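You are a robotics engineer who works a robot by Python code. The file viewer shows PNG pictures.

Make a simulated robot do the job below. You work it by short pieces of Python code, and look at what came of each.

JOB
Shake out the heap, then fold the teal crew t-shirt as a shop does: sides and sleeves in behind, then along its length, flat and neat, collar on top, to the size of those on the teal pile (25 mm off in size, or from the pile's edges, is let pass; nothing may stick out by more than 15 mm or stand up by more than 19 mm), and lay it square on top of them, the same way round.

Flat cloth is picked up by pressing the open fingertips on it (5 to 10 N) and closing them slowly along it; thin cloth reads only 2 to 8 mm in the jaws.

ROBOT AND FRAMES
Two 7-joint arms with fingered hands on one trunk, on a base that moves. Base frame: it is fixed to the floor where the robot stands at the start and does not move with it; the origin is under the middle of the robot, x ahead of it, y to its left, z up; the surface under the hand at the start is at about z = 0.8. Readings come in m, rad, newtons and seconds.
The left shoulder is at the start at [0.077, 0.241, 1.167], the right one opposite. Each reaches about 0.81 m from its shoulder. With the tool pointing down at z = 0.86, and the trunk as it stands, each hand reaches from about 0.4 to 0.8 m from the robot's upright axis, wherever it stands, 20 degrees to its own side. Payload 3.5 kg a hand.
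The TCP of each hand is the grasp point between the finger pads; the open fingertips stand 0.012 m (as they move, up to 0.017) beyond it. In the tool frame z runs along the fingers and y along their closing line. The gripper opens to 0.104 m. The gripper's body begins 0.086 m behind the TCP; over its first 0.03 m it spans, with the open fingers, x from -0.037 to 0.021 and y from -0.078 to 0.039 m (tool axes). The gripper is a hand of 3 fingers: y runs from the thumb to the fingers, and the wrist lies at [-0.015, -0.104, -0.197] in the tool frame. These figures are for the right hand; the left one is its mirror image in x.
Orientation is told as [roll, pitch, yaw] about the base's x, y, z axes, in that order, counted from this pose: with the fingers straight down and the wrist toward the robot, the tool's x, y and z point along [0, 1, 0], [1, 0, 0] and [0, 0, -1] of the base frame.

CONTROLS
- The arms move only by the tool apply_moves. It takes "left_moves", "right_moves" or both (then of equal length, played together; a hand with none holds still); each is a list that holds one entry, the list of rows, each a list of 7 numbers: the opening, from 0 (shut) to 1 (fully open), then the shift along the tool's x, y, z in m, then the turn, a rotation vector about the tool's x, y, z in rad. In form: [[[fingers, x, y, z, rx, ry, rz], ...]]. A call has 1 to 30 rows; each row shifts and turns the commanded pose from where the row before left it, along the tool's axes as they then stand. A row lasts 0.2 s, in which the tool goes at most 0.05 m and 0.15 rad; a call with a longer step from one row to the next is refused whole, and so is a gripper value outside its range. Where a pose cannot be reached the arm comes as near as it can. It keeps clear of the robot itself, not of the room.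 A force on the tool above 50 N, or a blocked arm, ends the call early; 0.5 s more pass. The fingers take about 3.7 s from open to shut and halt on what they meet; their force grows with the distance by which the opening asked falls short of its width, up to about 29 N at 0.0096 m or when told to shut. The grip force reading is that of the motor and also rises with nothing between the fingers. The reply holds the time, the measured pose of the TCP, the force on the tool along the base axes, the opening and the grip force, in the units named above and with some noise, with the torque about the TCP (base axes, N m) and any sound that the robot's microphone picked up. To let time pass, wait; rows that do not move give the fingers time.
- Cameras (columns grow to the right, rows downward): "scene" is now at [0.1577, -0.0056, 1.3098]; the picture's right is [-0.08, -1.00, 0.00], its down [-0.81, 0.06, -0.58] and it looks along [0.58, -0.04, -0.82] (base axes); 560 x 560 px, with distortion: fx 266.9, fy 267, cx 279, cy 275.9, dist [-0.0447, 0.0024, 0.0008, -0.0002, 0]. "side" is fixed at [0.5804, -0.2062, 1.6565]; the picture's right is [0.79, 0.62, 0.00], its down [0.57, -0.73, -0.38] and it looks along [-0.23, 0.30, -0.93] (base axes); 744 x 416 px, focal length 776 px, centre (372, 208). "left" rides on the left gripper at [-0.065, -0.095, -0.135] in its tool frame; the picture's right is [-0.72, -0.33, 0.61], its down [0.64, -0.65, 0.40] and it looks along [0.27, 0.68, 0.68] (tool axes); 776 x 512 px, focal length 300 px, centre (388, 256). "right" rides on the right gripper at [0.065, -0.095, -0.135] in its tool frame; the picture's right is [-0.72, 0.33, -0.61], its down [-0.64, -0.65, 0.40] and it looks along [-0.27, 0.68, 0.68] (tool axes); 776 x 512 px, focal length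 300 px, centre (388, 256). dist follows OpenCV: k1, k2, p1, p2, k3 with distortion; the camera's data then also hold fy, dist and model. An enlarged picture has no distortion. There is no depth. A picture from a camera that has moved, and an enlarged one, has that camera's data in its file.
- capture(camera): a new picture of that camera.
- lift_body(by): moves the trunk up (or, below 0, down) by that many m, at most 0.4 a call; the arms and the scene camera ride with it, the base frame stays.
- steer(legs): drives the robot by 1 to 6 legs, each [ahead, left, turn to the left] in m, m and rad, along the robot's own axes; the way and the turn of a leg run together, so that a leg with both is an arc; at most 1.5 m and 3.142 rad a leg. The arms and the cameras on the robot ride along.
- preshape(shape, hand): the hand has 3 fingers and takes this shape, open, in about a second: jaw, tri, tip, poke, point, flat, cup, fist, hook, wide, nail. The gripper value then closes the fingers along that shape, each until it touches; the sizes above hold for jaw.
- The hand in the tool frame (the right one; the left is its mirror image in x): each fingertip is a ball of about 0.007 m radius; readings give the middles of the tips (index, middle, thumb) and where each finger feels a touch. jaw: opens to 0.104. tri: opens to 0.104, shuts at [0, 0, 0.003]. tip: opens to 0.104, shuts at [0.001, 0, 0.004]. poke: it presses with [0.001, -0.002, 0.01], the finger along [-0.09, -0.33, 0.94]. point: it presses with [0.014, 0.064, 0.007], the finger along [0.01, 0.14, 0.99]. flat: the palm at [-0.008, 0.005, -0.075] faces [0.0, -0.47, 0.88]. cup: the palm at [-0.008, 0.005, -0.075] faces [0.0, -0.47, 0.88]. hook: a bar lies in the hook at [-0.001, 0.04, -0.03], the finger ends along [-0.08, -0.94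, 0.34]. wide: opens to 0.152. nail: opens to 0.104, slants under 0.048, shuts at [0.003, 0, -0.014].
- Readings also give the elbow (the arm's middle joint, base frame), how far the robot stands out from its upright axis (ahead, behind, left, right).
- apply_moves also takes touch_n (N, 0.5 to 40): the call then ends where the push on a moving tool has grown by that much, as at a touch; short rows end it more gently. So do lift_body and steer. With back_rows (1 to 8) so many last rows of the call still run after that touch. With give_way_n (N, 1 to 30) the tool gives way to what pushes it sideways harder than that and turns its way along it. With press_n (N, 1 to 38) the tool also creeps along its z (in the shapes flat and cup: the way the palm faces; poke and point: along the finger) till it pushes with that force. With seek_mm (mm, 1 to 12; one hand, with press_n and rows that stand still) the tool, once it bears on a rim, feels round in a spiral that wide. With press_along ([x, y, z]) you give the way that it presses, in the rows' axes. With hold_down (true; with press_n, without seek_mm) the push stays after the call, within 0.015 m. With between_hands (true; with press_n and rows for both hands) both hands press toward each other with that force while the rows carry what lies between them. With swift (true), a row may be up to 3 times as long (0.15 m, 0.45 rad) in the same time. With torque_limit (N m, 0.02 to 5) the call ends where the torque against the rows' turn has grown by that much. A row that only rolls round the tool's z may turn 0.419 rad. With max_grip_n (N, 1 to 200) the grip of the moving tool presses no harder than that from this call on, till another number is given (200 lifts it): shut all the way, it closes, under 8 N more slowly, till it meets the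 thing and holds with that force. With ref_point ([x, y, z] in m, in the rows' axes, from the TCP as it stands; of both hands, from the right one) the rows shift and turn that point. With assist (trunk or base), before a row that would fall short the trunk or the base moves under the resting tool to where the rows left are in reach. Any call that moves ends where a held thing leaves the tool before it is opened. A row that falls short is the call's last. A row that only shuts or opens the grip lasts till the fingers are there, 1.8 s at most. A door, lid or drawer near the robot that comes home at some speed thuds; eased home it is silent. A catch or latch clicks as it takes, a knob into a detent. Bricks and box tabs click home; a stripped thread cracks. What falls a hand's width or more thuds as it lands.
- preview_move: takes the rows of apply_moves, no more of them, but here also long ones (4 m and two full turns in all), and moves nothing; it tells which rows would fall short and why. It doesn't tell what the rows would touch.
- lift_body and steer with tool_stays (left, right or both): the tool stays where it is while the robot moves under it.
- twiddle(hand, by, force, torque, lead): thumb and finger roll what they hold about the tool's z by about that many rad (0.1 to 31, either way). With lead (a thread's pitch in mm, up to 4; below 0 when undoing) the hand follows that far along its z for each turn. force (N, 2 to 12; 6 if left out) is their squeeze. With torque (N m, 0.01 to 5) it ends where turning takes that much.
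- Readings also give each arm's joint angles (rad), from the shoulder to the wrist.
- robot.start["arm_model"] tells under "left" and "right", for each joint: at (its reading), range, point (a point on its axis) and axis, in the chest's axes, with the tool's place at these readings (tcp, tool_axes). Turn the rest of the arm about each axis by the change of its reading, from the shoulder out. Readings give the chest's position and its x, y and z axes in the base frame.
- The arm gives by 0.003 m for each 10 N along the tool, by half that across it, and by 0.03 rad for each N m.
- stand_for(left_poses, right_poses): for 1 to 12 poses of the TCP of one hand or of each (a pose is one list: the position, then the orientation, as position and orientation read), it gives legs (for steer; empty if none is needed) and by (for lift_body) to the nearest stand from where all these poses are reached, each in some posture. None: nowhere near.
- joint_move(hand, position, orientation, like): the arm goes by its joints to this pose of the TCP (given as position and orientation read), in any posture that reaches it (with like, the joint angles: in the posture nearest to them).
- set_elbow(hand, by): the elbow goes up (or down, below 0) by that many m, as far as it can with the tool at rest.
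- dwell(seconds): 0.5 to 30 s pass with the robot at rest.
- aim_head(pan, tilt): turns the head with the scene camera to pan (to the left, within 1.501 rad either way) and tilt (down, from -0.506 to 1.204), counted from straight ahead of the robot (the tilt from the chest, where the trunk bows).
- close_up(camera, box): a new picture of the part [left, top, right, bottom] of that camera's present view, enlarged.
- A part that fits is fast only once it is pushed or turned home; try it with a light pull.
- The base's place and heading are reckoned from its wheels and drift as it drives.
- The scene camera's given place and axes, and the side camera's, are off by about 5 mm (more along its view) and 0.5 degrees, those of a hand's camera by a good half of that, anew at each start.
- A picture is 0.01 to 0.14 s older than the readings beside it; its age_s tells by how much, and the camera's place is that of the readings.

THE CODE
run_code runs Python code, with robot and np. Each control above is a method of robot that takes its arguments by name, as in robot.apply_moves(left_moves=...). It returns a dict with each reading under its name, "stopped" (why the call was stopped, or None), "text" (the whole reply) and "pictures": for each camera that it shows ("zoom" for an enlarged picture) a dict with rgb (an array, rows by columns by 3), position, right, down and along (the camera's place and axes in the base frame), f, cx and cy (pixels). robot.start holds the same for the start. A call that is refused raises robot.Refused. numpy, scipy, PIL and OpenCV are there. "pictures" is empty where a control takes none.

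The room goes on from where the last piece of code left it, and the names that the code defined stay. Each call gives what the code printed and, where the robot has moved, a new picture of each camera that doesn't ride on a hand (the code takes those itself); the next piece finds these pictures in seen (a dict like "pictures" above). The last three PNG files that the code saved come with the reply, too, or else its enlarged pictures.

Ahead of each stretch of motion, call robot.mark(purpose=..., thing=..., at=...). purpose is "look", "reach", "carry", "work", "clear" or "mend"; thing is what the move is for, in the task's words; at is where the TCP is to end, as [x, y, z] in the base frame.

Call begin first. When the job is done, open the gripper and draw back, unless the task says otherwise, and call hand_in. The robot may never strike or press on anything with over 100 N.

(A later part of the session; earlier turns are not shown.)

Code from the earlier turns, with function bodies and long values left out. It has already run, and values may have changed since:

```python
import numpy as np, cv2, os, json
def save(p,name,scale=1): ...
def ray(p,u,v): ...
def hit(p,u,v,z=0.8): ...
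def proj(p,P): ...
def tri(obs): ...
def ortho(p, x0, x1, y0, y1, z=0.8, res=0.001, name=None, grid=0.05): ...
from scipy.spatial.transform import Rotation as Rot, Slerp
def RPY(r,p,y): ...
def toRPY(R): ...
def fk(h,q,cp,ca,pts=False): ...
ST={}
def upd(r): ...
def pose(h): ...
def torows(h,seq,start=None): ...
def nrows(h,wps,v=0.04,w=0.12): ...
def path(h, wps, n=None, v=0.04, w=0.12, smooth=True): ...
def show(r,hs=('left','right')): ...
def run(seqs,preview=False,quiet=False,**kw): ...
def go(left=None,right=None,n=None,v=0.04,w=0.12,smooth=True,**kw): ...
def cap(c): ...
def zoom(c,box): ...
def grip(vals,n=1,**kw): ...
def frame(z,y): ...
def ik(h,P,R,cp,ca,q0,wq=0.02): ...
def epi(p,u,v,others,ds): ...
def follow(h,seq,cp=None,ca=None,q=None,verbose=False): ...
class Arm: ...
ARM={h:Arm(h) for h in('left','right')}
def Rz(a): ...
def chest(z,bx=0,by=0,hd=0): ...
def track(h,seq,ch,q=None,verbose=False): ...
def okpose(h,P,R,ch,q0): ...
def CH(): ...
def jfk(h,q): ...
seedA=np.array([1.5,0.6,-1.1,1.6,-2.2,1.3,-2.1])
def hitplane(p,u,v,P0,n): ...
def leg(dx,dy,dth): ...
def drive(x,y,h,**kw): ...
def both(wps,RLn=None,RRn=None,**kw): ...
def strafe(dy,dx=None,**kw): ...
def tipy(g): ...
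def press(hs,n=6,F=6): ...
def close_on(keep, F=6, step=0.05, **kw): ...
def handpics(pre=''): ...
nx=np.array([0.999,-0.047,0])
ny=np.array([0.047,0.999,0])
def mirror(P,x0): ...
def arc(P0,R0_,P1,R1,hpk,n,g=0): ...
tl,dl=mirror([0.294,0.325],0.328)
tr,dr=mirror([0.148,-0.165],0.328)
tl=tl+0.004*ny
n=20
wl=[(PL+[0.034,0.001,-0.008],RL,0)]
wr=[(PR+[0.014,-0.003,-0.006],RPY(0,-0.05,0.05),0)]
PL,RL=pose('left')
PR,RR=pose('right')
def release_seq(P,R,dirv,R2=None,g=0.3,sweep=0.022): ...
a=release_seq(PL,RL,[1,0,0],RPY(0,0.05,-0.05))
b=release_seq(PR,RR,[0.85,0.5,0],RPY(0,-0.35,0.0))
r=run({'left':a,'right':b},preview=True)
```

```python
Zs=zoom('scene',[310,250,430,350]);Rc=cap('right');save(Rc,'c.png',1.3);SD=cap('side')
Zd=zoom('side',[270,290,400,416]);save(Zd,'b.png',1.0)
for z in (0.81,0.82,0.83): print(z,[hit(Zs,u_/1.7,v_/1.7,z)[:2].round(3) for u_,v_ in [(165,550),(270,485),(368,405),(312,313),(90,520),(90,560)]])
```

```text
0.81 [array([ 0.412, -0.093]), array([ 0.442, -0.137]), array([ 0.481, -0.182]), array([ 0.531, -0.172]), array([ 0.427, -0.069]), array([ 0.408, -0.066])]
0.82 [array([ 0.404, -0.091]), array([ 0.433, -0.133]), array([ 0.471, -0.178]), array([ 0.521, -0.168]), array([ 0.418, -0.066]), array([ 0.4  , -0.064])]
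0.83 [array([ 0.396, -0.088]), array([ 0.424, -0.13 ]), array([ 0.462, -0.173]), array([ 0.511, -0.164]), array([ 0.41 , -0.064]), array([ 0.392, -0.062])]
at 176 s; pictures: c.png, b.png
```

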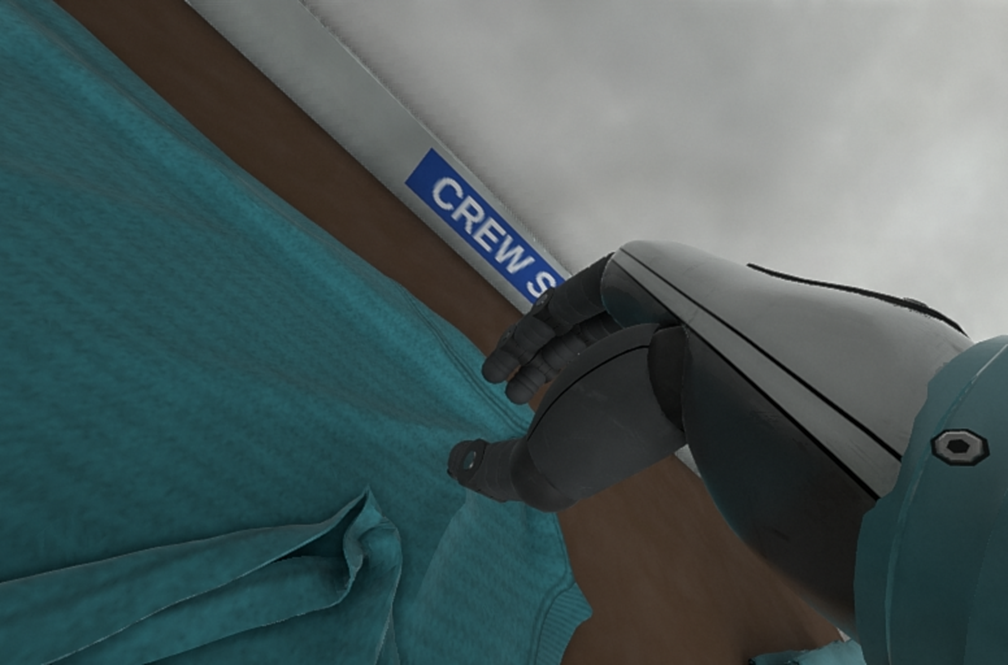

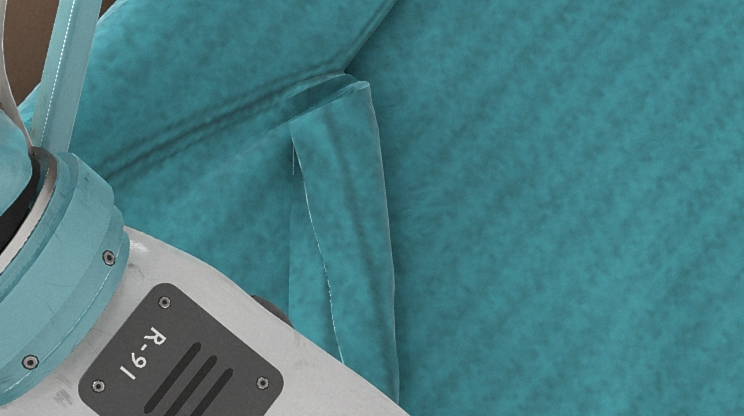

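```python
Rb=RPY(0,0,-0.85);bd=np.array([0.72,0.69,0]);mid_=np.array([0.440,-0.135,0])
p0=mid_-0.024*bd;p1=mid_+0.062*bd
wr=[(p0+[0.01,-0.005,0.865],Rb,0.42),(p0+[0,0,0.822],Rb,0.42),(mid_+0.02*bd+[0,0,0.822],Rb,0.42),(p1+[0,0,0.824],Rb,0.42),(p1+0.015*bd+[0,0,0.87],Rb,0.42)]
r=go(right=wr,v=0.02,preview=True,smooth=False)
```

```text
preview 17 rows: right hand would fall short: row 14, 15 (row 14: the arm is stretched; short by 0.021 m and 0.0 rad; the last pose is in reach with the trunk moved by -0.15 m; with assist the robot looks for a place from which the rows are in reach)
right fingertips at the last pose, as now bent (base frame): [[0.515, -0.095, 0.866], [0.502, -0.106, 0.866], [0.48, -0.065, 0.867]]
at 176 s; pictures: scene, side
```

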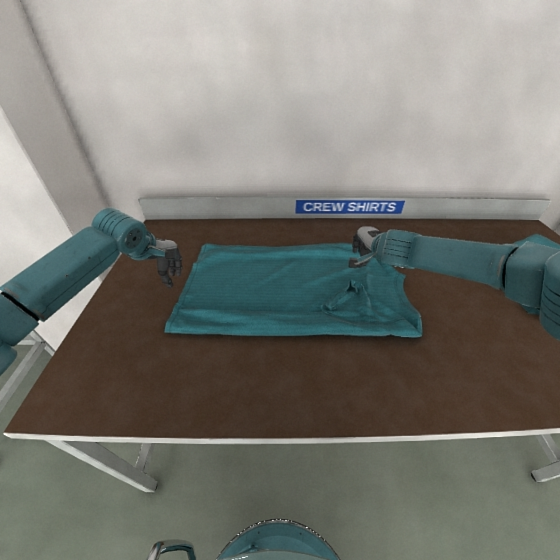

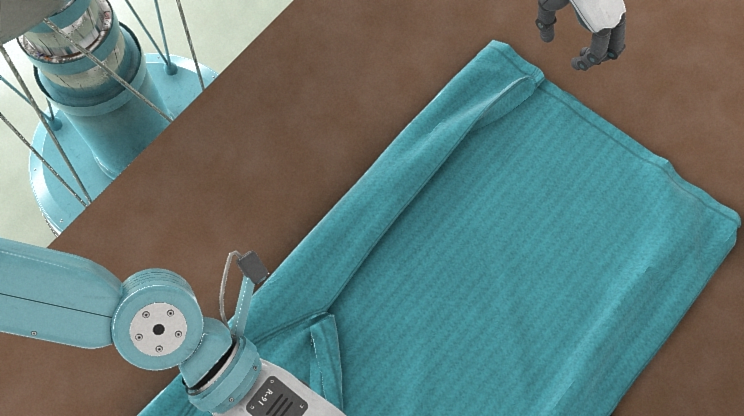

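```python
robot.mark(purpose='work',thing='teal crew t-shirt (smooth the near cuff flat)',at=list(p1+[0,0,0.824]))
r=upd(robot.lift_body(by=-0.07,tool_stays='both'));show(r);print(ST['chest position'])
p1=mid_+0.058*bd
wr=[(p0+[0.01,-0.005,0.865],Rb,0.42),(p0+[0,0,0.822],Rb,0.42),(mid_+0.02*bd+[0,0,0.822],Rb,0.42),(p1+[0,0,0.824],Rb,0.42),(p1+0.012*bd+[0,0,0.87],Rb,0.42),([0.53,-0.13,0.92],[0,-0.1,-0.2],0.42)]
r=go(right=wr,v=0.018,preview=True,smooth=False)
if 'every row is in reach' in r['text']:
    go(right=wr,v=0.018,smooth=False)
    Zs=zoom('scene',[310,250,430,350]);save(Zs,'a.png',1.7);save(cap('right'),'c.png',1.3)
```

```text
t 178.1 stopped: None
left [0.4522, 0.3254, 0.9055] [0.007, 0.054, -0.054] F [0.1, 0.4, 0.2] w 0.0307 gf 0.0 q [1.257, 0.672, -0.885, 1.408, 0.831, -1.325, 0.506]
right [0.527, -0.1721, 0.9087] [0.004, -0.351, 0.002] F [0.0, 0.7, 1.0] w 0.0292 gf 0.1 q [1.766, 0.585, -1.92, 1.292, -2.491, 0.641, -1.812]
  > stops so far: 1
[-0.1422, 0.0636, 1.1512]
preview 23 rows: every row is in reach
right fingertips at the last pose, as now bent (base frame): [[0.554, -0.129, 0.917], [0.55, -0.145, 0.917], [0.507, -0.125, 0.913]]
t 183.1 stopped: None
right [0.5305, -0.1294, 0.9188] [-0.003, -0.1, -0.202] F [-0.6, 0.8, 0.7] w 0.0414 gf 0.1 q [1.752, 0.325, -1.759, 0.97, -2.107, 0.965, -2.077]
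  > right joints allow a turn about the tool's z of: [0.698, -0.524]
  > stops so far: 1
at 183 s; pictures: scene, side, a.png, c.png
```

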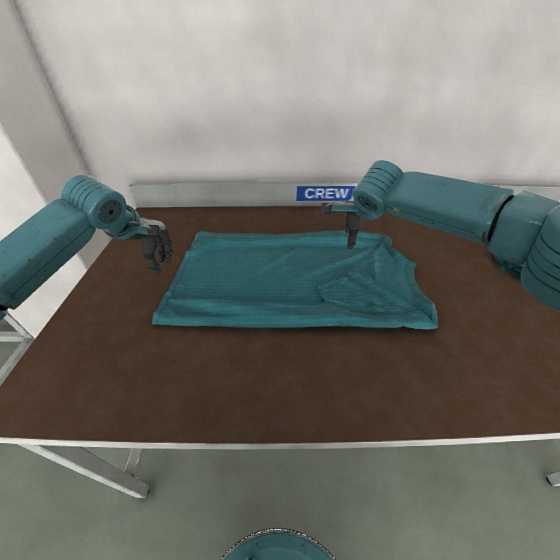

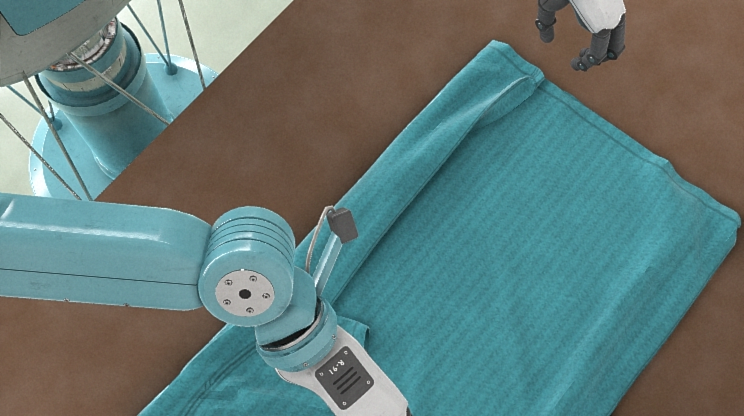

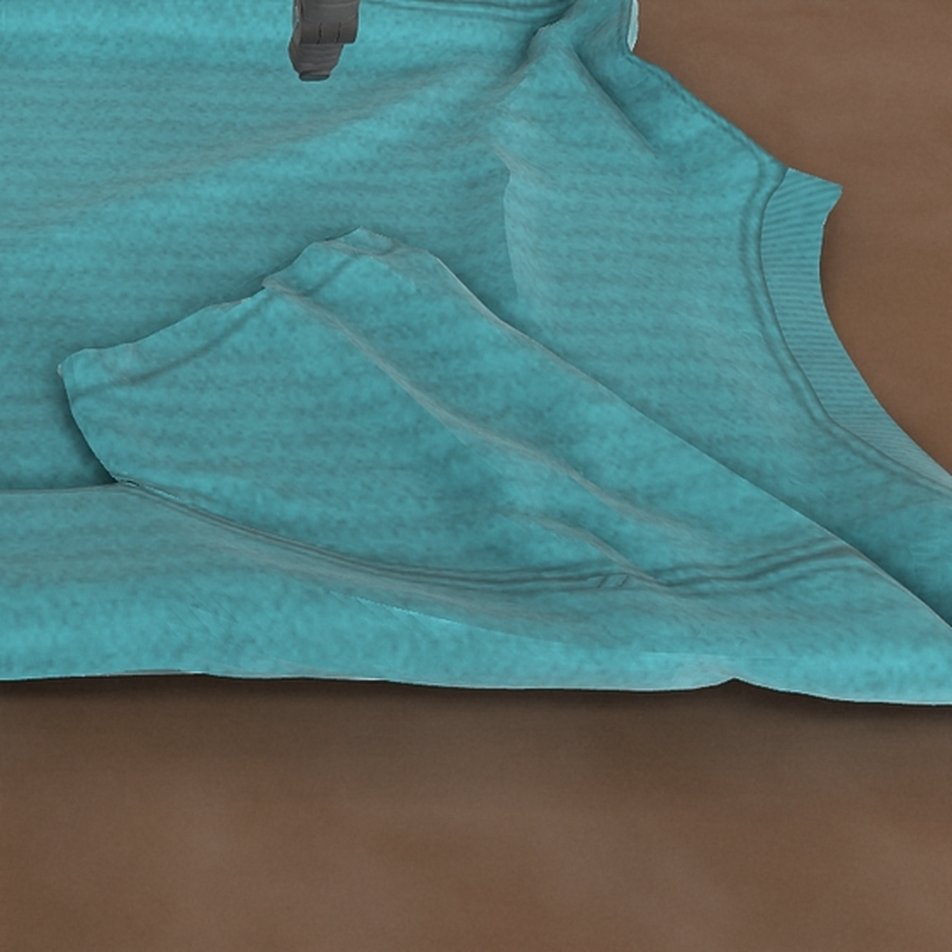

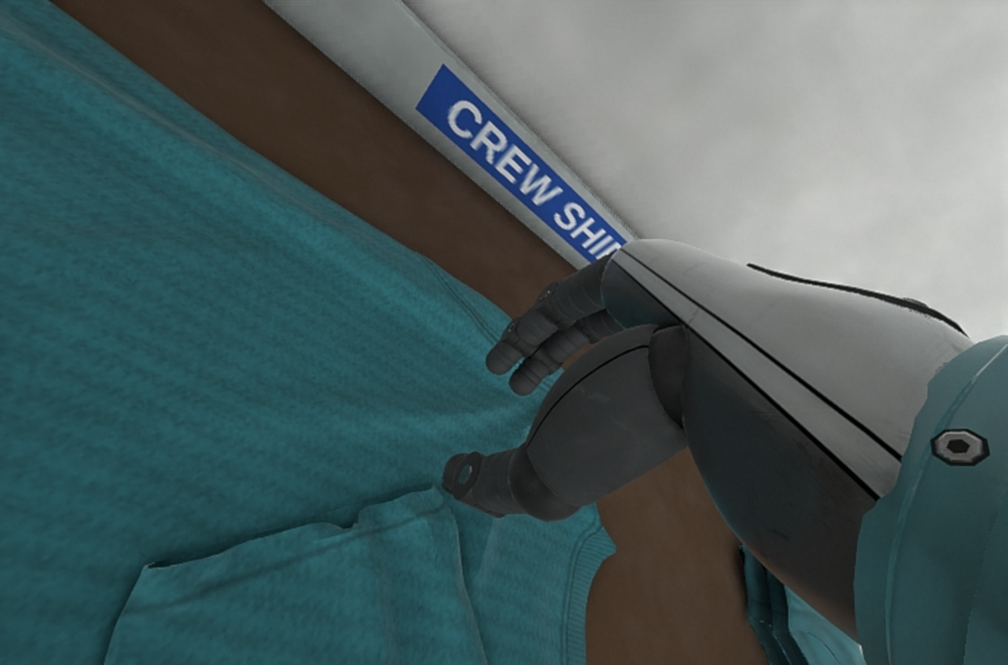

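```python
robot.mark(purpose='reach',thing='teal crew t-shirt (far sleeve and hem corner)',at=[0.72,-0.13,0.82])
r=upd(robot.steer(legs=[[0.175,0.0,0.0]]));show(r);print(ST['robot x, y, heading'])
Rc=cap('right');Lc=cap('left');S=cap('scene');SD=cap('side')
save(Rc,'b.png',1.3);save(Lc,'a.png',1.3)
ortho(S,0.25,0.85,-0.42,0.42,z=0.81,res=0.0008,name='c.png',grid=0.05);
```

```text
t 184.4 stopped: None
left [0.6298, 0.3189, 0.9027] [0.007, 0.061, -0.058] F [0.0, 0.4, 0.0] w 0.0307 gf 0.0 q [1.257, 0.67, -0.885, 1.403, 0.833, -1.325, 0.504]
right [0.7056, -0.1369, 0.9171] [-0.003, -0.094, -0.209] F [-0.1, 0.0, 0.2] w 0.0414 gf 0.0 q [1.752, 0.326, -1.759, 0.972, -2.107, 0.969, -2.073]
  > stops so far: 1
[-0.0302, 0.0621, -0.033]
at 184 s; pictures: scene, side, b.png, a.png, c.png
```

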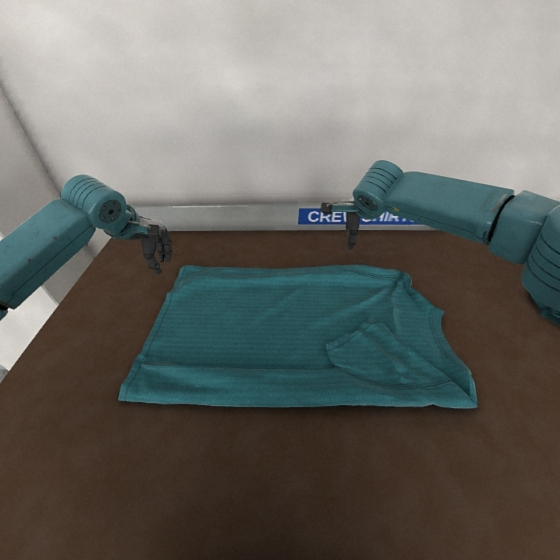

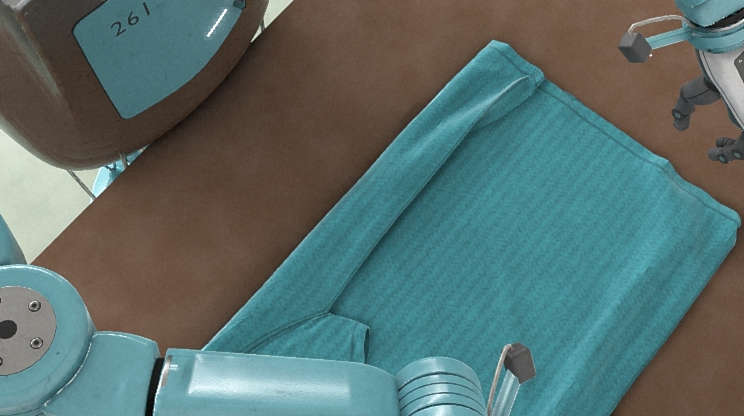

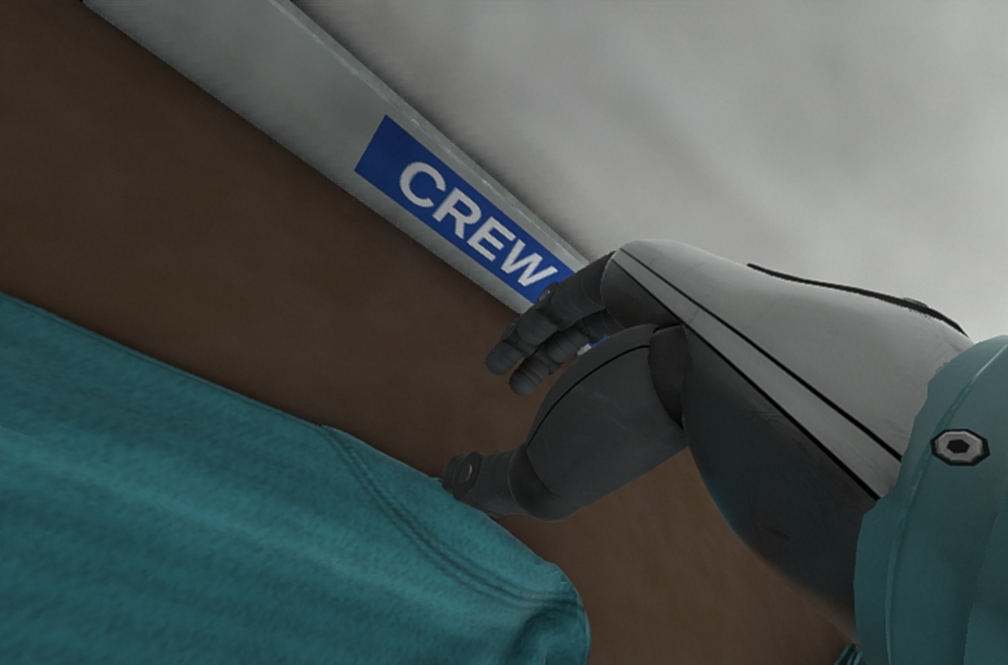

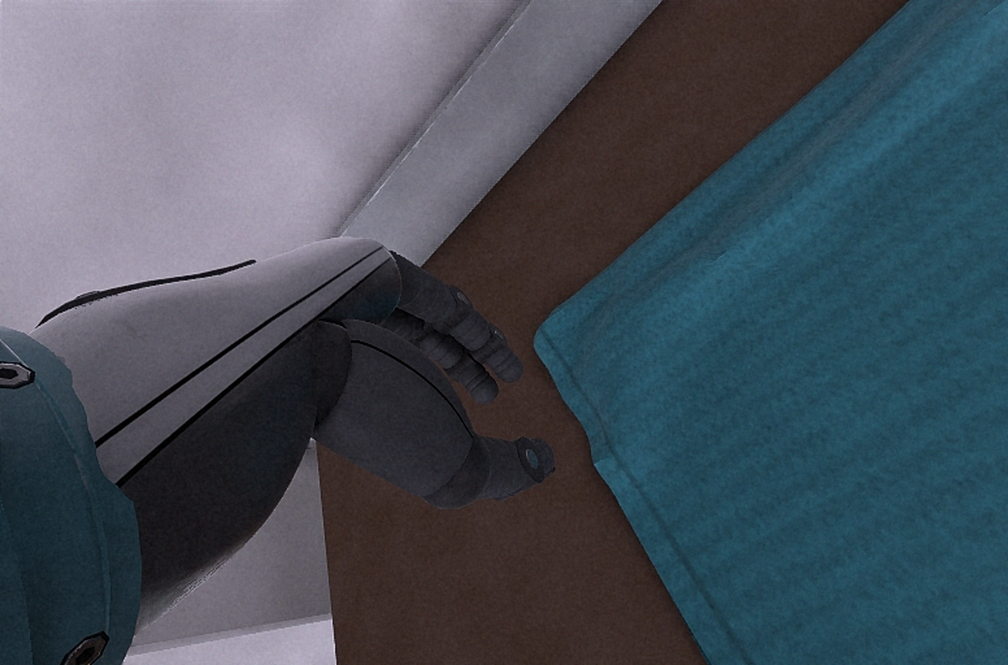

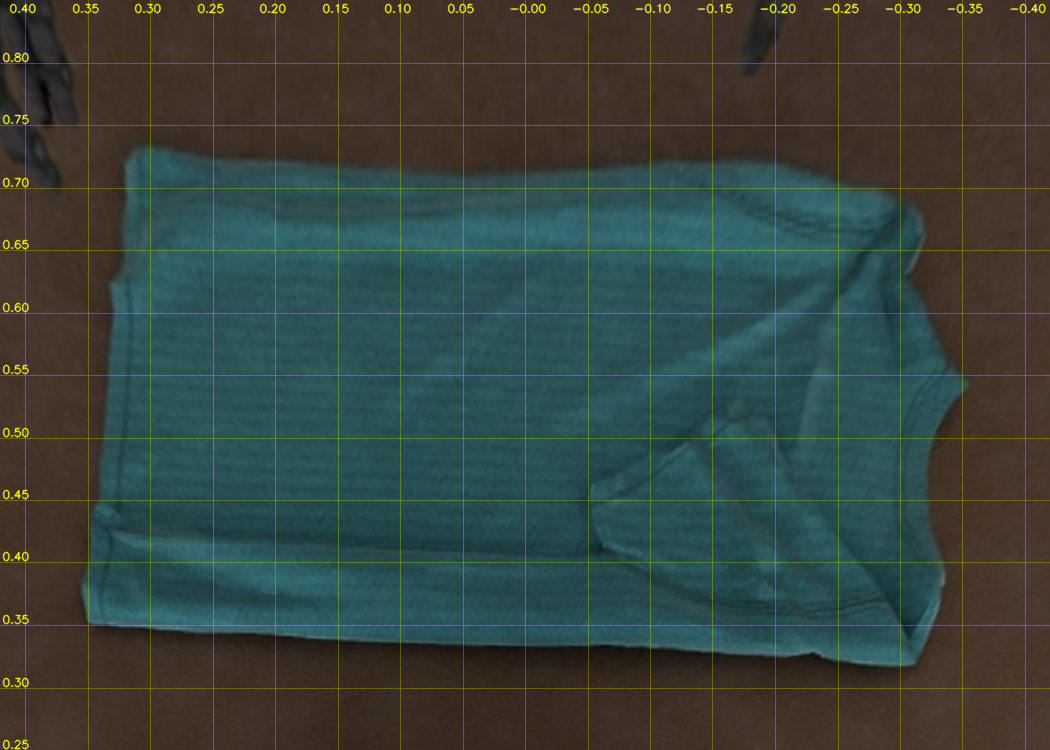

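```python
print('pit',tri([(Rc,322/1.3,425/1.3),(S,343,265)]),hit(Rc,322/1.3,425/1.3,0.815),hit(Rc,200/1.3,378/1.3,0.812))
print('hem',tri([(Lc,535/1.3,340/1.3),(SD,740,215)]),hit(Lc,535/1.3,340/1.3,0.815),hit(Lc,600/1.3,280/1.3,0.812))
gl=gr=0.45
Rl=RPY(0,0,-0.05);Rr=RPY(0,0,-0.05)
pl_=np.array([0.688,0.292,0.822])+tipy(gl)*Rl[:,1];pr2=np.array([0.678,-0.065,0.822])+tipy(gr)*Rr[:,1];print(pl_,pr2)
r=go(left=[(pl_+[0,0,0.04],Rl,gl),(pl_-[0,0,0.01],Rl,gl)],right=[(pr2+[0,0,0.04],Rr,gr),(pr2-[0,0,0.01],Rr,gr)],v=0.022,preview=True)
```

```text
pit (array([ 0.7006, -0.1115,  0.8307]), array([0.0235, 0.0235])) [ 0.7141 -0.0918  0.815 ] [ 0.7133 -0.0287  0.812 ]
hem (array([0.7097, 0.3124, 0.8281]), array([0.0002, 0.0002])) [0.7203 0.3159 0.815 ] [0.7214 0.2513 0.812 ]
[0.7184 0.2905 0.822 ] [ 0.7084 -0.0665  0.822 ]
preview 7 rows: every row is in reach
left fingertips at the last pose, as now bent (base frame): [[0.738, 0.284, 0.81], [0.74, 0.301, 0.81], [0.693, 0.292, 0.811]]
right fingertips at the last pose, as now bent (base frame): [[0.735, -0.062, 0.81], [0.735, -0.079, 0.81], [0.677, -0.065, 0.81]]
at 184 s; pictures: scene, side
```

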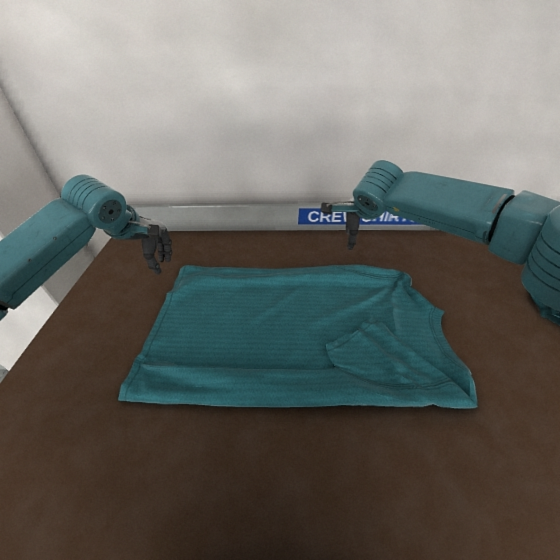

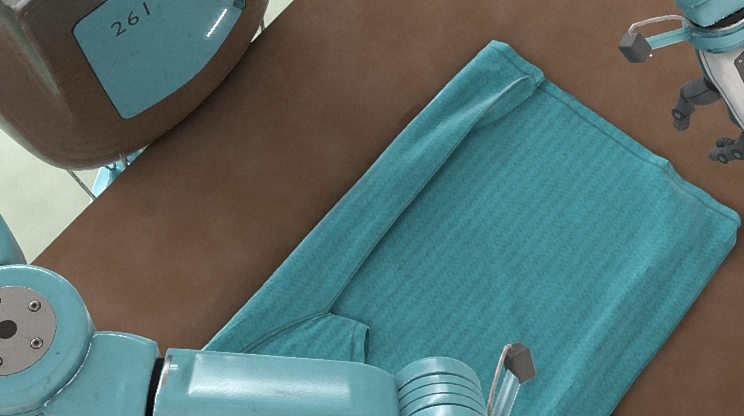

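```python
pl_=np.array([0.688,0.288,0.824])+tipy(gl)*Rl[:,1];pr2=np.array([0.682,-0.042,0.824])+tipy(gr)*Rr[:,1]
robot.mark(purpose='reach',thing='teal crew t-shirt (far side edge and hem corner)',at=list(pr2))
go(left=[(pl_+[0,0,0.04],Rl,gl),(pl_,Rl,gl)],right=[(pr2+[0,0,0.04],Rr,gr),(pr2,Rr,gr)],v=0.022,quiet=True)
press(['left','right'],n=7)
handpics();
```

```text
t 187.6 stopped: None
left [0.716, 0.2862, 0.8138] [0.003, -0.002, -0.049] F [0.5, 0.7, 0.6] w 0.0451 gf 0.2 q [1.325, 0.281, -0.913, 0.627, 0.754, -0.895, 0.262]
right [0.7083, -0.0449, 0.8388] [-0.003, -0.002, -0.049] F [0.2, 0.3, 0.0] w 0.0455 gf 0.0 q [1.555, -0.161, -1.616, 0.183, -1.908, 0.794, -2.618]
  > left_mean force: [0.21, 0.73, 0.18]
  > right_mean force: [-0.3, 0.26, 0.79]
  > right hand out of reach, approached as far as the arm can: row 5 (row 5: the arm is stretched; short by 0.0 m and 0.0 rad)
  > left joints allow a turn about the tool's z of: [0.175, -0.524]
  > right joints allow a turn about the tool's z of: [0.0, -0.175]
  > stops so far: 1
at 188 s; pictures: scene, side, a.png, b.png
```

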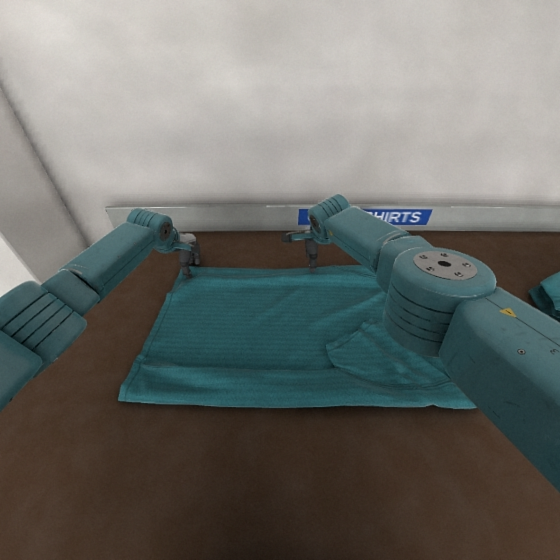

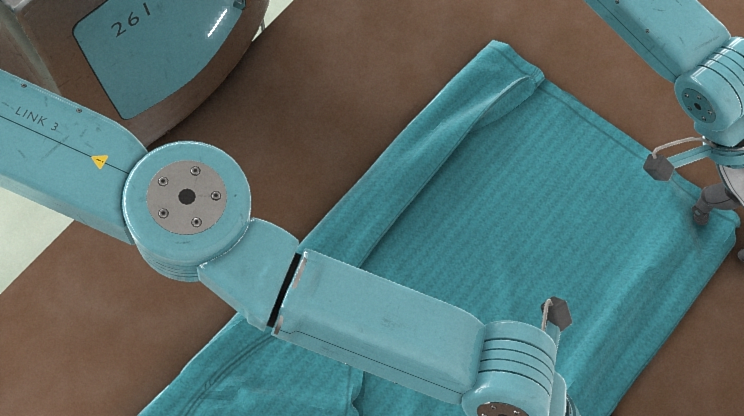

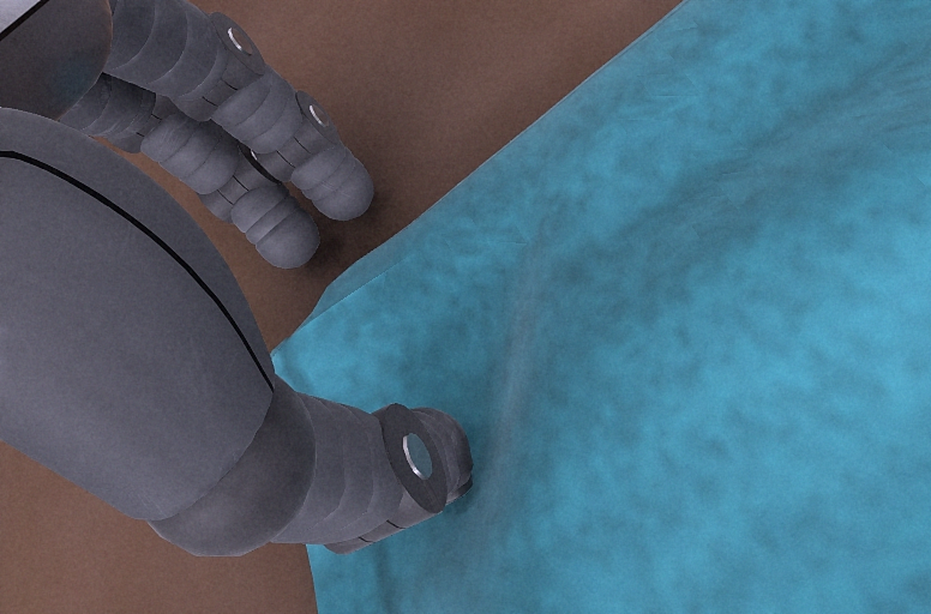

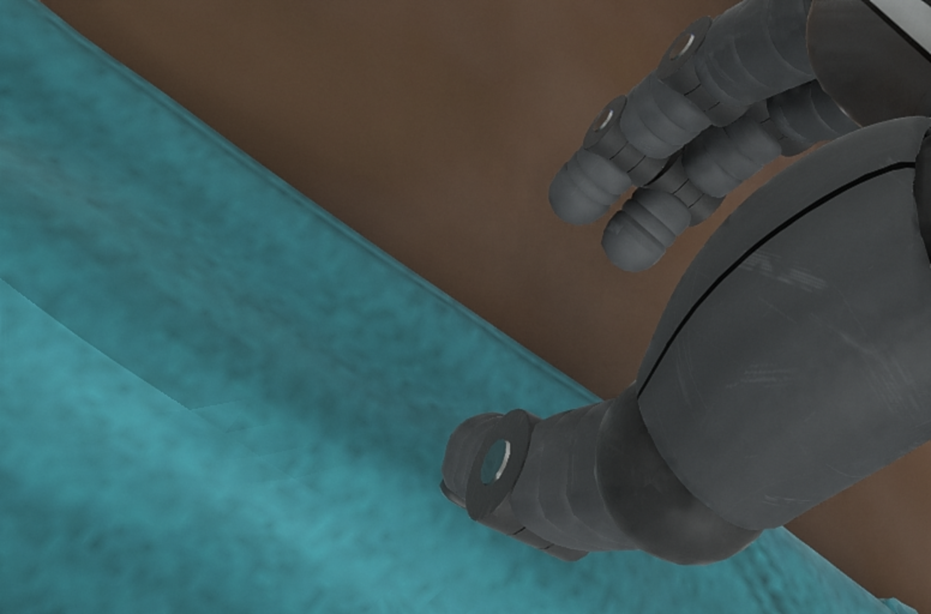

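```python
robot.mark(purpose='mend',thing='teal crew t-shirt (far side edge: bring it into reach)',at=list(pr2))
r=upd(robot.steer(legs=[[0.016,-0.045,0.0]],tool_stays='both'));show(r);print(ST['robot x, y, heading'])
PL,RL=pose('left')
wl=[([0.718,0.287,0.816],Rl,gl)];wr=[([0.711,-0.044,0.818],Rr,gr)]
r=go(left=[([0.718,0.287,0.808],Rl,gl)],right=[([0.711,-0.044,0.808],Rr,gr)],v=0.012,preview=True)
if 'every row is in reach' in r['text']:
    go(left=wl,right=wr,v=0.012,quiet=True)
    press(['left','right'],n=5)
    handpics()
```

```text
t 189.8 stopped: None
left [0.717, 0.2874, 0.8138] [0.003, 0.0, -0.049] F [-0.1, 0.2, 0.1] w 0.0466 gf 0.0 q [1.264, 0.417, -0.885, 0.775, 0.791, -0.927, 0.234]
right [0.7097, -0.0431, 0.8388] [-0.003, 0.0, -0.047] F [-0.7, -0.1, 0.0] w 0.0455 gf 0.0 q [1.553, -0.276, -1.74, 0.115, -1.829, 0.801, -2.553]
  > stops so far: 1
[-0.0198, 0.0169, -0.031]
preview 3 rows: right hand would fall short: row 2 (row 2: the arm is stretched; short by 0.011 m and 0.0 rad; the last pose is in reach with the trunk moved by -0.1 m; with assist the robot looks for a place from which the rows are in reach)
left fingertips at the last pose, as now bent (base frame): [[0.748, 0.28, 0.804], [0.748, 0.297, 0.804], [0.687, 0.289, 0.805]]
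right fingertips at the last pose, as now bent (base frame): [[0.741, -0.04, 0.804], [0.74, -0.057, 0.804], [0.679, -0.043, 0.805]]
at 190 s; pictures: scene, side
```

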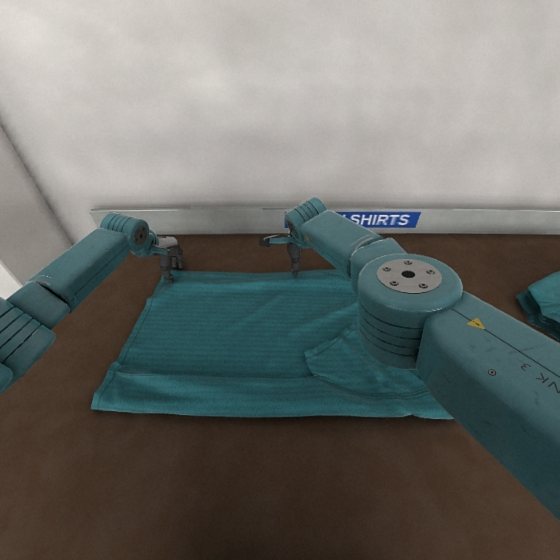

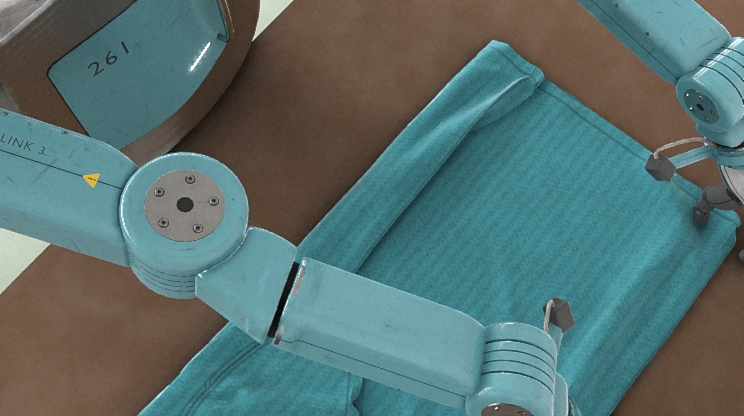

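```python
bx,by,bh=ST['robot x, y, heading']
for dy in (0.08,0.12):
    ch=chest(1.151,bx,by+dy,bh)
    print(dy,track('right',[([0.711,-0.044,0.808],Rr,0)],ch,q=seedA),track('left',[([0.718,0.287,0.808],Rl,0)],ch))
d=Rz(-bh)@np.array([0.0,0.115,0])
r=upd(robot.steer(legs=[[float(d[0]),float(d[1]),0.0]],tool_stays='both'));show(r);print(ST['robot x, y, heading'])
r=go(left=[([0.718,0.287,0.808],Rl,gl)],right=[([0.711,-0.044,0.808],Rr,gr)],v=0.012,preview=True)
if 'every row is in reach' in r['text']:
    go(left=wl,right=wr,v=0.012,quiet=True)
    press(['left','right'],n=5)
    handpics()
```

```text
0.08 (array([ 1.4467,  0.0911, -1.3951,  0.6001, -2.2727,  0.865 , -2.4338]), np.float64(0.00014519873476185138), np.float64(0.4925799464783)) (array([ 1.2783,  0.2882, -0.9388,  0.7818,  0.6748, -0.9503,  0.4115]), np.float64(1.9403086174235954e-05), np.float64(0.6896012793736017))
0.12 (array([ 1.4363,  0.1982, -1.3793,  0.6807, -2.2525,  0.8604, -2.4739]), np.float64(0.00020069362667925149), np.float64(0.528059838147044)) (array([ 1.297 ,  0.2043, -0.9659,  0.7405,  0.629 , -0.9559,  0.4785]), np.float64(4.689088133303922e-05), np.float64(0.6057103036704345))
t 190.8 stopped: None
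left [0.717, 0.2867, 0.8137] [0.005, 0.002, -0.049] F [0.3, 0.8, 0.7] w 0.0466 gf 0.1 q [1.262, 0.405, -0.89, 0.787, 0.771, -0.935, 0.262]
right [0.711, -0.0428, 0.8382] [-0.003, 0.0, -0.049] F [-0.3, 0.6, -0.4] w 0.0455 gf 0.1 q [1.545, -0.302, -1.714, 0.028, -1.801, 0.784, -2.634]
  > stops so far: 1
  > cut short: leg 1
[-0.0173, 0.026, -0.031]
preview 3 rows: right hand would fall short: row 3 (row 3: the arm is stretched; short by 0.01 m and 0.0 rad; the last pose is in reach with the trunk moved by -0.1 m; with assist the robot looks for a place from which the rows are in reach)
left fingertips at the last pose, as now bent (base frame): [[0.748, 0.28, 0.804], [0.748, 0.297, 0.804], [0.687, 0.289, 0.805]]
right fingertips at the last pose, as now bent (base frame): [[0.741, -0.039, 0.804], [0.74, -0.056, 0.804], [0.679, -0.042, 0.805]]
at 191 s; pictures: scene, side
```

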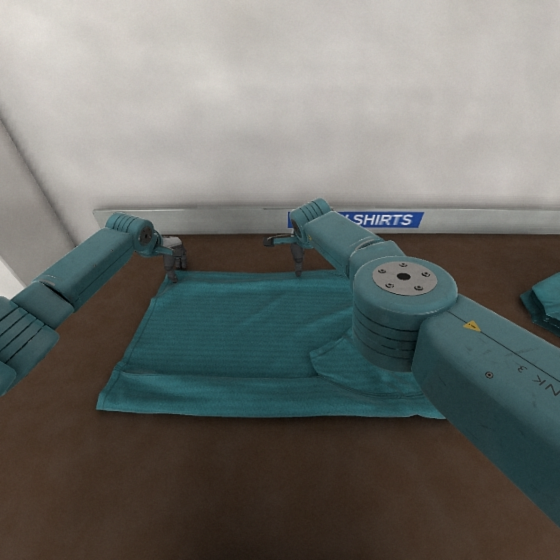

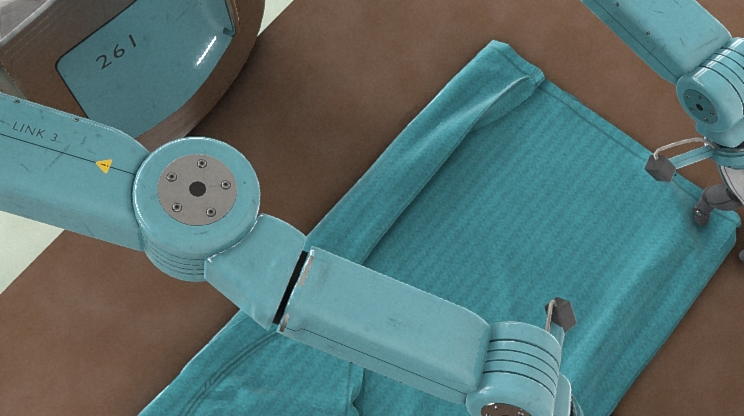

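```python
go(right=[([0.675,-0.06,0.875],Rr,gr)],v=0.018)
bx,by,bh=ST['robot x, y, heading']
d=Rz(-bh)@np.array([-0.002,0.125-by,0])
r=upd(robot.steer(legs=[[float(d[0]),float(d[1]),0.0]],tool_stays='both'));show(r);print(ST['robot x, y, heading'])
r=go(left=[([0.718,0.287,0.808],Rl,gl)],right=[([0.711,-0.044,0.85],Rr,gr),([0.711,-0.044,0.808],Rr,gr)],v=0.02,preview=True)
if 'every row is in reach' in r['text']:
    robot.mark(purpose='reach',thing='teal crew t-shirt (far side edge and hem corner)',at=[0.711,-0.044,0.813])
    go(left=wl,right=[([0.711,-0.044,0.85],Rr,gr)]+wr,v=0.02,quiet=True)
    press(['left','right'],n=5)
    handpics()
```

```text
t 191.3 stopped: None
right [0.711, -0.0427, 0.8393] [-0.003, 0.0, -0.049] F [0.2, 0.6, 0.0] w 0.0455 gf 0.1 q [1.546, -0.305, -1.712, 0.021, -1.799, 0.785, -2.641]
  > right hand out of reach, approached as far as the arm can: row 1 (row 1: joint 4 at its end (1 is at the shoulder); short by 0.013 m and 0.0 rad)
  > right joints allow a turn about the tool's z of: [0.0, -0.175]
  > stops so far: 1
t 192.0 stopped: None
left [0.7171, 0.2877, 0.814] [0.005, 0.0, -0.051] F [0.0, 0.6, 0.1] w 0.0466 gf 0.0 q [1.262, 0.398, -0.892, 0.794, 0.759, -0.941, 0.278]
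right [0.7126, -0.0414, 0.8394] [-0.003, 0.0, -0.049] F [-0.4, 0.6, -0.5] w 0.0455 gf 0.0 q [1.546, -0.297, -1.705, 0.019, -1.792, 0.782, -2.655]
  > stops so far: 1
  > cut short: leg 1
[-0.0181, 0.0328, -0.028]
preview 3 rows: every row is in reach
left fingertips at the last pose, as now bent (base frame): [[0.748, 0.28, 0.804], [0.748, 0.297, 0.804], [0.686, 0.289, 0.805]]
right fingertips at the last pose, as now bent (base frame): [[0.741, -0.04, 0.804], [0.74, -0.057, 0.804], [0.679, -0.043, 0.805]]
t 195.0 stopped: None
left [0.7182, 0.2869, 0.8133] [0.003, 0.0, -0.049] F [-0.4, 0.3, 7.1] w 0.0462 gf 0.1 q [1.267, 0.387, -0.888, 0.77, 0.764, -0.93, 0.264]
right [0.7092, -0.0457, 0.8136] [-0.003, 0.0, -0.049] F [1.3, 0.3, 2.9] w 0.0455 gf 0.0 q [1.511, -0.227, -1.752, 0.15, -1.84, 0.754, -2.545]
  > left_mean force: [-0.09, 0.76, 3.75]
  > right_mean force: [0.73, 0.45, 2.11]
  > right hand out of reach, approached as far as the arm can: row 4 (row 4: the arm is stretched; short by 0.0 m and 0.0 rad)
  > left joints allow a turn about the tool's z of: [0.349, -0.873]
  > right joints allow a turn about the tool's z of: [0.0, -0.175]
  > stops so far: 1
at 195 s; pictures: scene, side, a.png, b.png
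```

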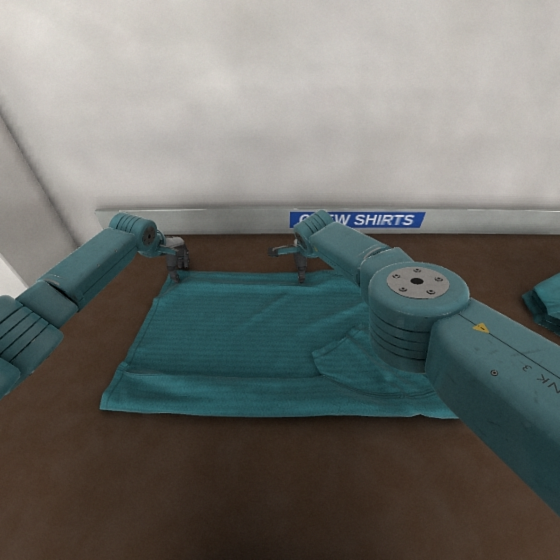

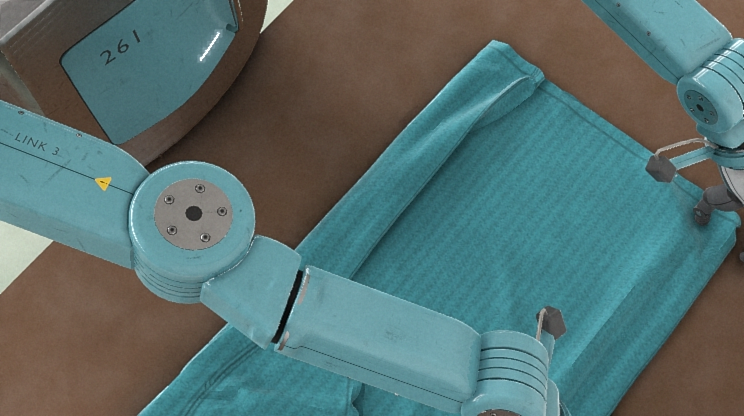

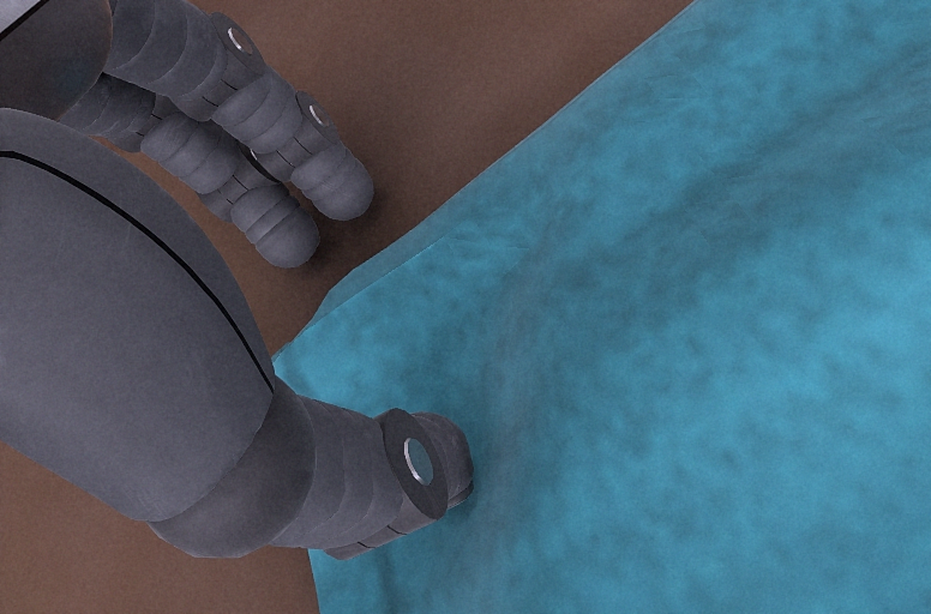

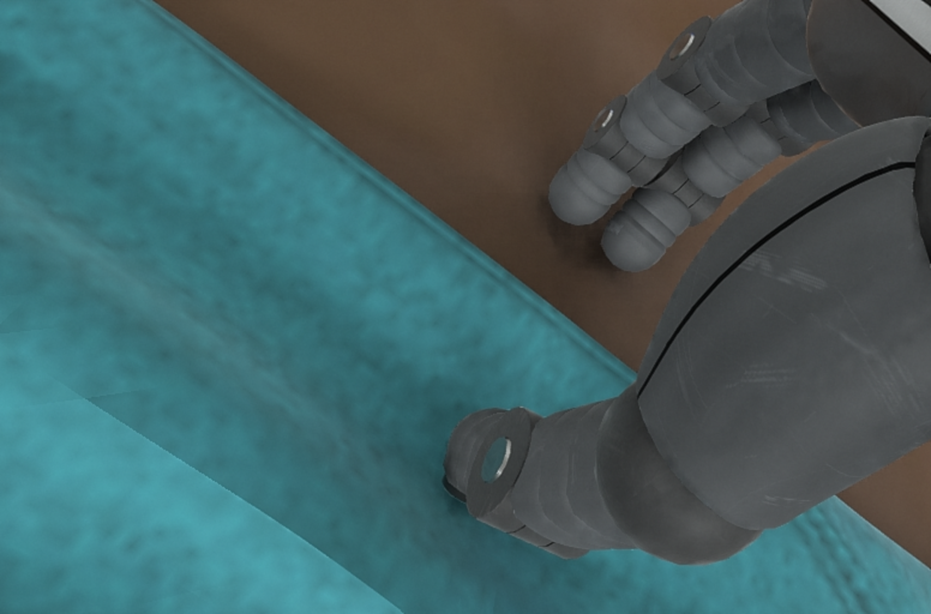

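```python
q=np.array(ST['right_joint angles'])
for q4 in (0.03,0.08,0.13,0.18,0.23,0.3):
    qq=q.copy();qq[3]=q4;ps=ARM['right'].fk(qq)[2];print(q4,round(np.linalg.norm(ps[5]-ps[1]),5))
PL,RL=pose('left');PR,RR=pose('right')
b=[(PR+[-0.0026*i,0,0],RR,0) for i in range(1,10)]
b+=arc(b[-1][0],RR,np.array([0.524,-0.036,0.828]),RR,0.05,14)
run({'right':b},preview=True);
```

```text
0.03 0.58075
0.08 0.58179
0.13 0.58246
0.18 0.58278
0.23 0.58273
0.3 0.58204
preview 23 rows: every row is in reach
right fingertips at the last pose, as now bent (base frame): [[0.555, -0.03, 0.822], [0.555, -0.047, 0.822], [0.495, -0.033, 0.823]]
at 195 s; pictures: scene, side
```

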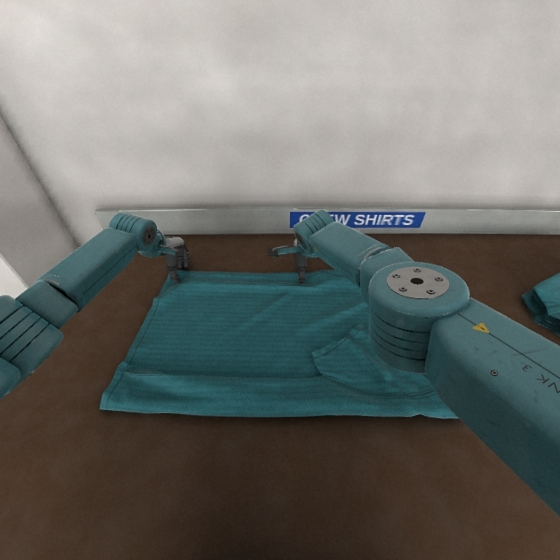

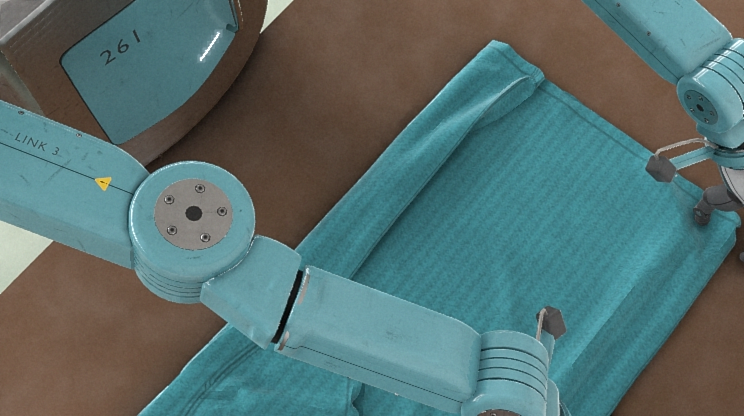

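```python
robot.mark(purpose='work',thing='teal crew t-shirt (pinch far side edge and hem corner)',at=[0.686,-0.044,0.813])
close_on({'left':-1,'right':-1})
handpics();
```

```text
t 198.2 stopped: None
left [0.6949, 0.2886, 0.8139] [0.0, -0.014, -0.049] F [2.4, 1.8, 7.0] w 0.0 gf 29.1 q [1.121, 0.421, -0.759, 0.927, 0.646, -0.965, 0.293]
right [0.6914, -0.0428, 0.8121] [-0.012, 0.019, -0.054] F [2.9, 0.7, 9.4] w 0.0026 gf 29.3 q [1.45, -0.3, -1.766, 0.016, -1.787, 0.735, -2.616]
  > left_mean force: [2.08, 0.6, 7.49]
  > right_mean force: [1.76, 0.27, 5.5]
  > right_touch: [[0.0096, 0.0069, 0.01], -, -]
  > left joints allow a turn about the tool's z of: [0.698, -1.047]
  > right joints allow a turn about the tool's z of: [0.349, -0.524]
  > stops so far: 1
at 198 s; pictures: scene, side, a.png, b.png
```

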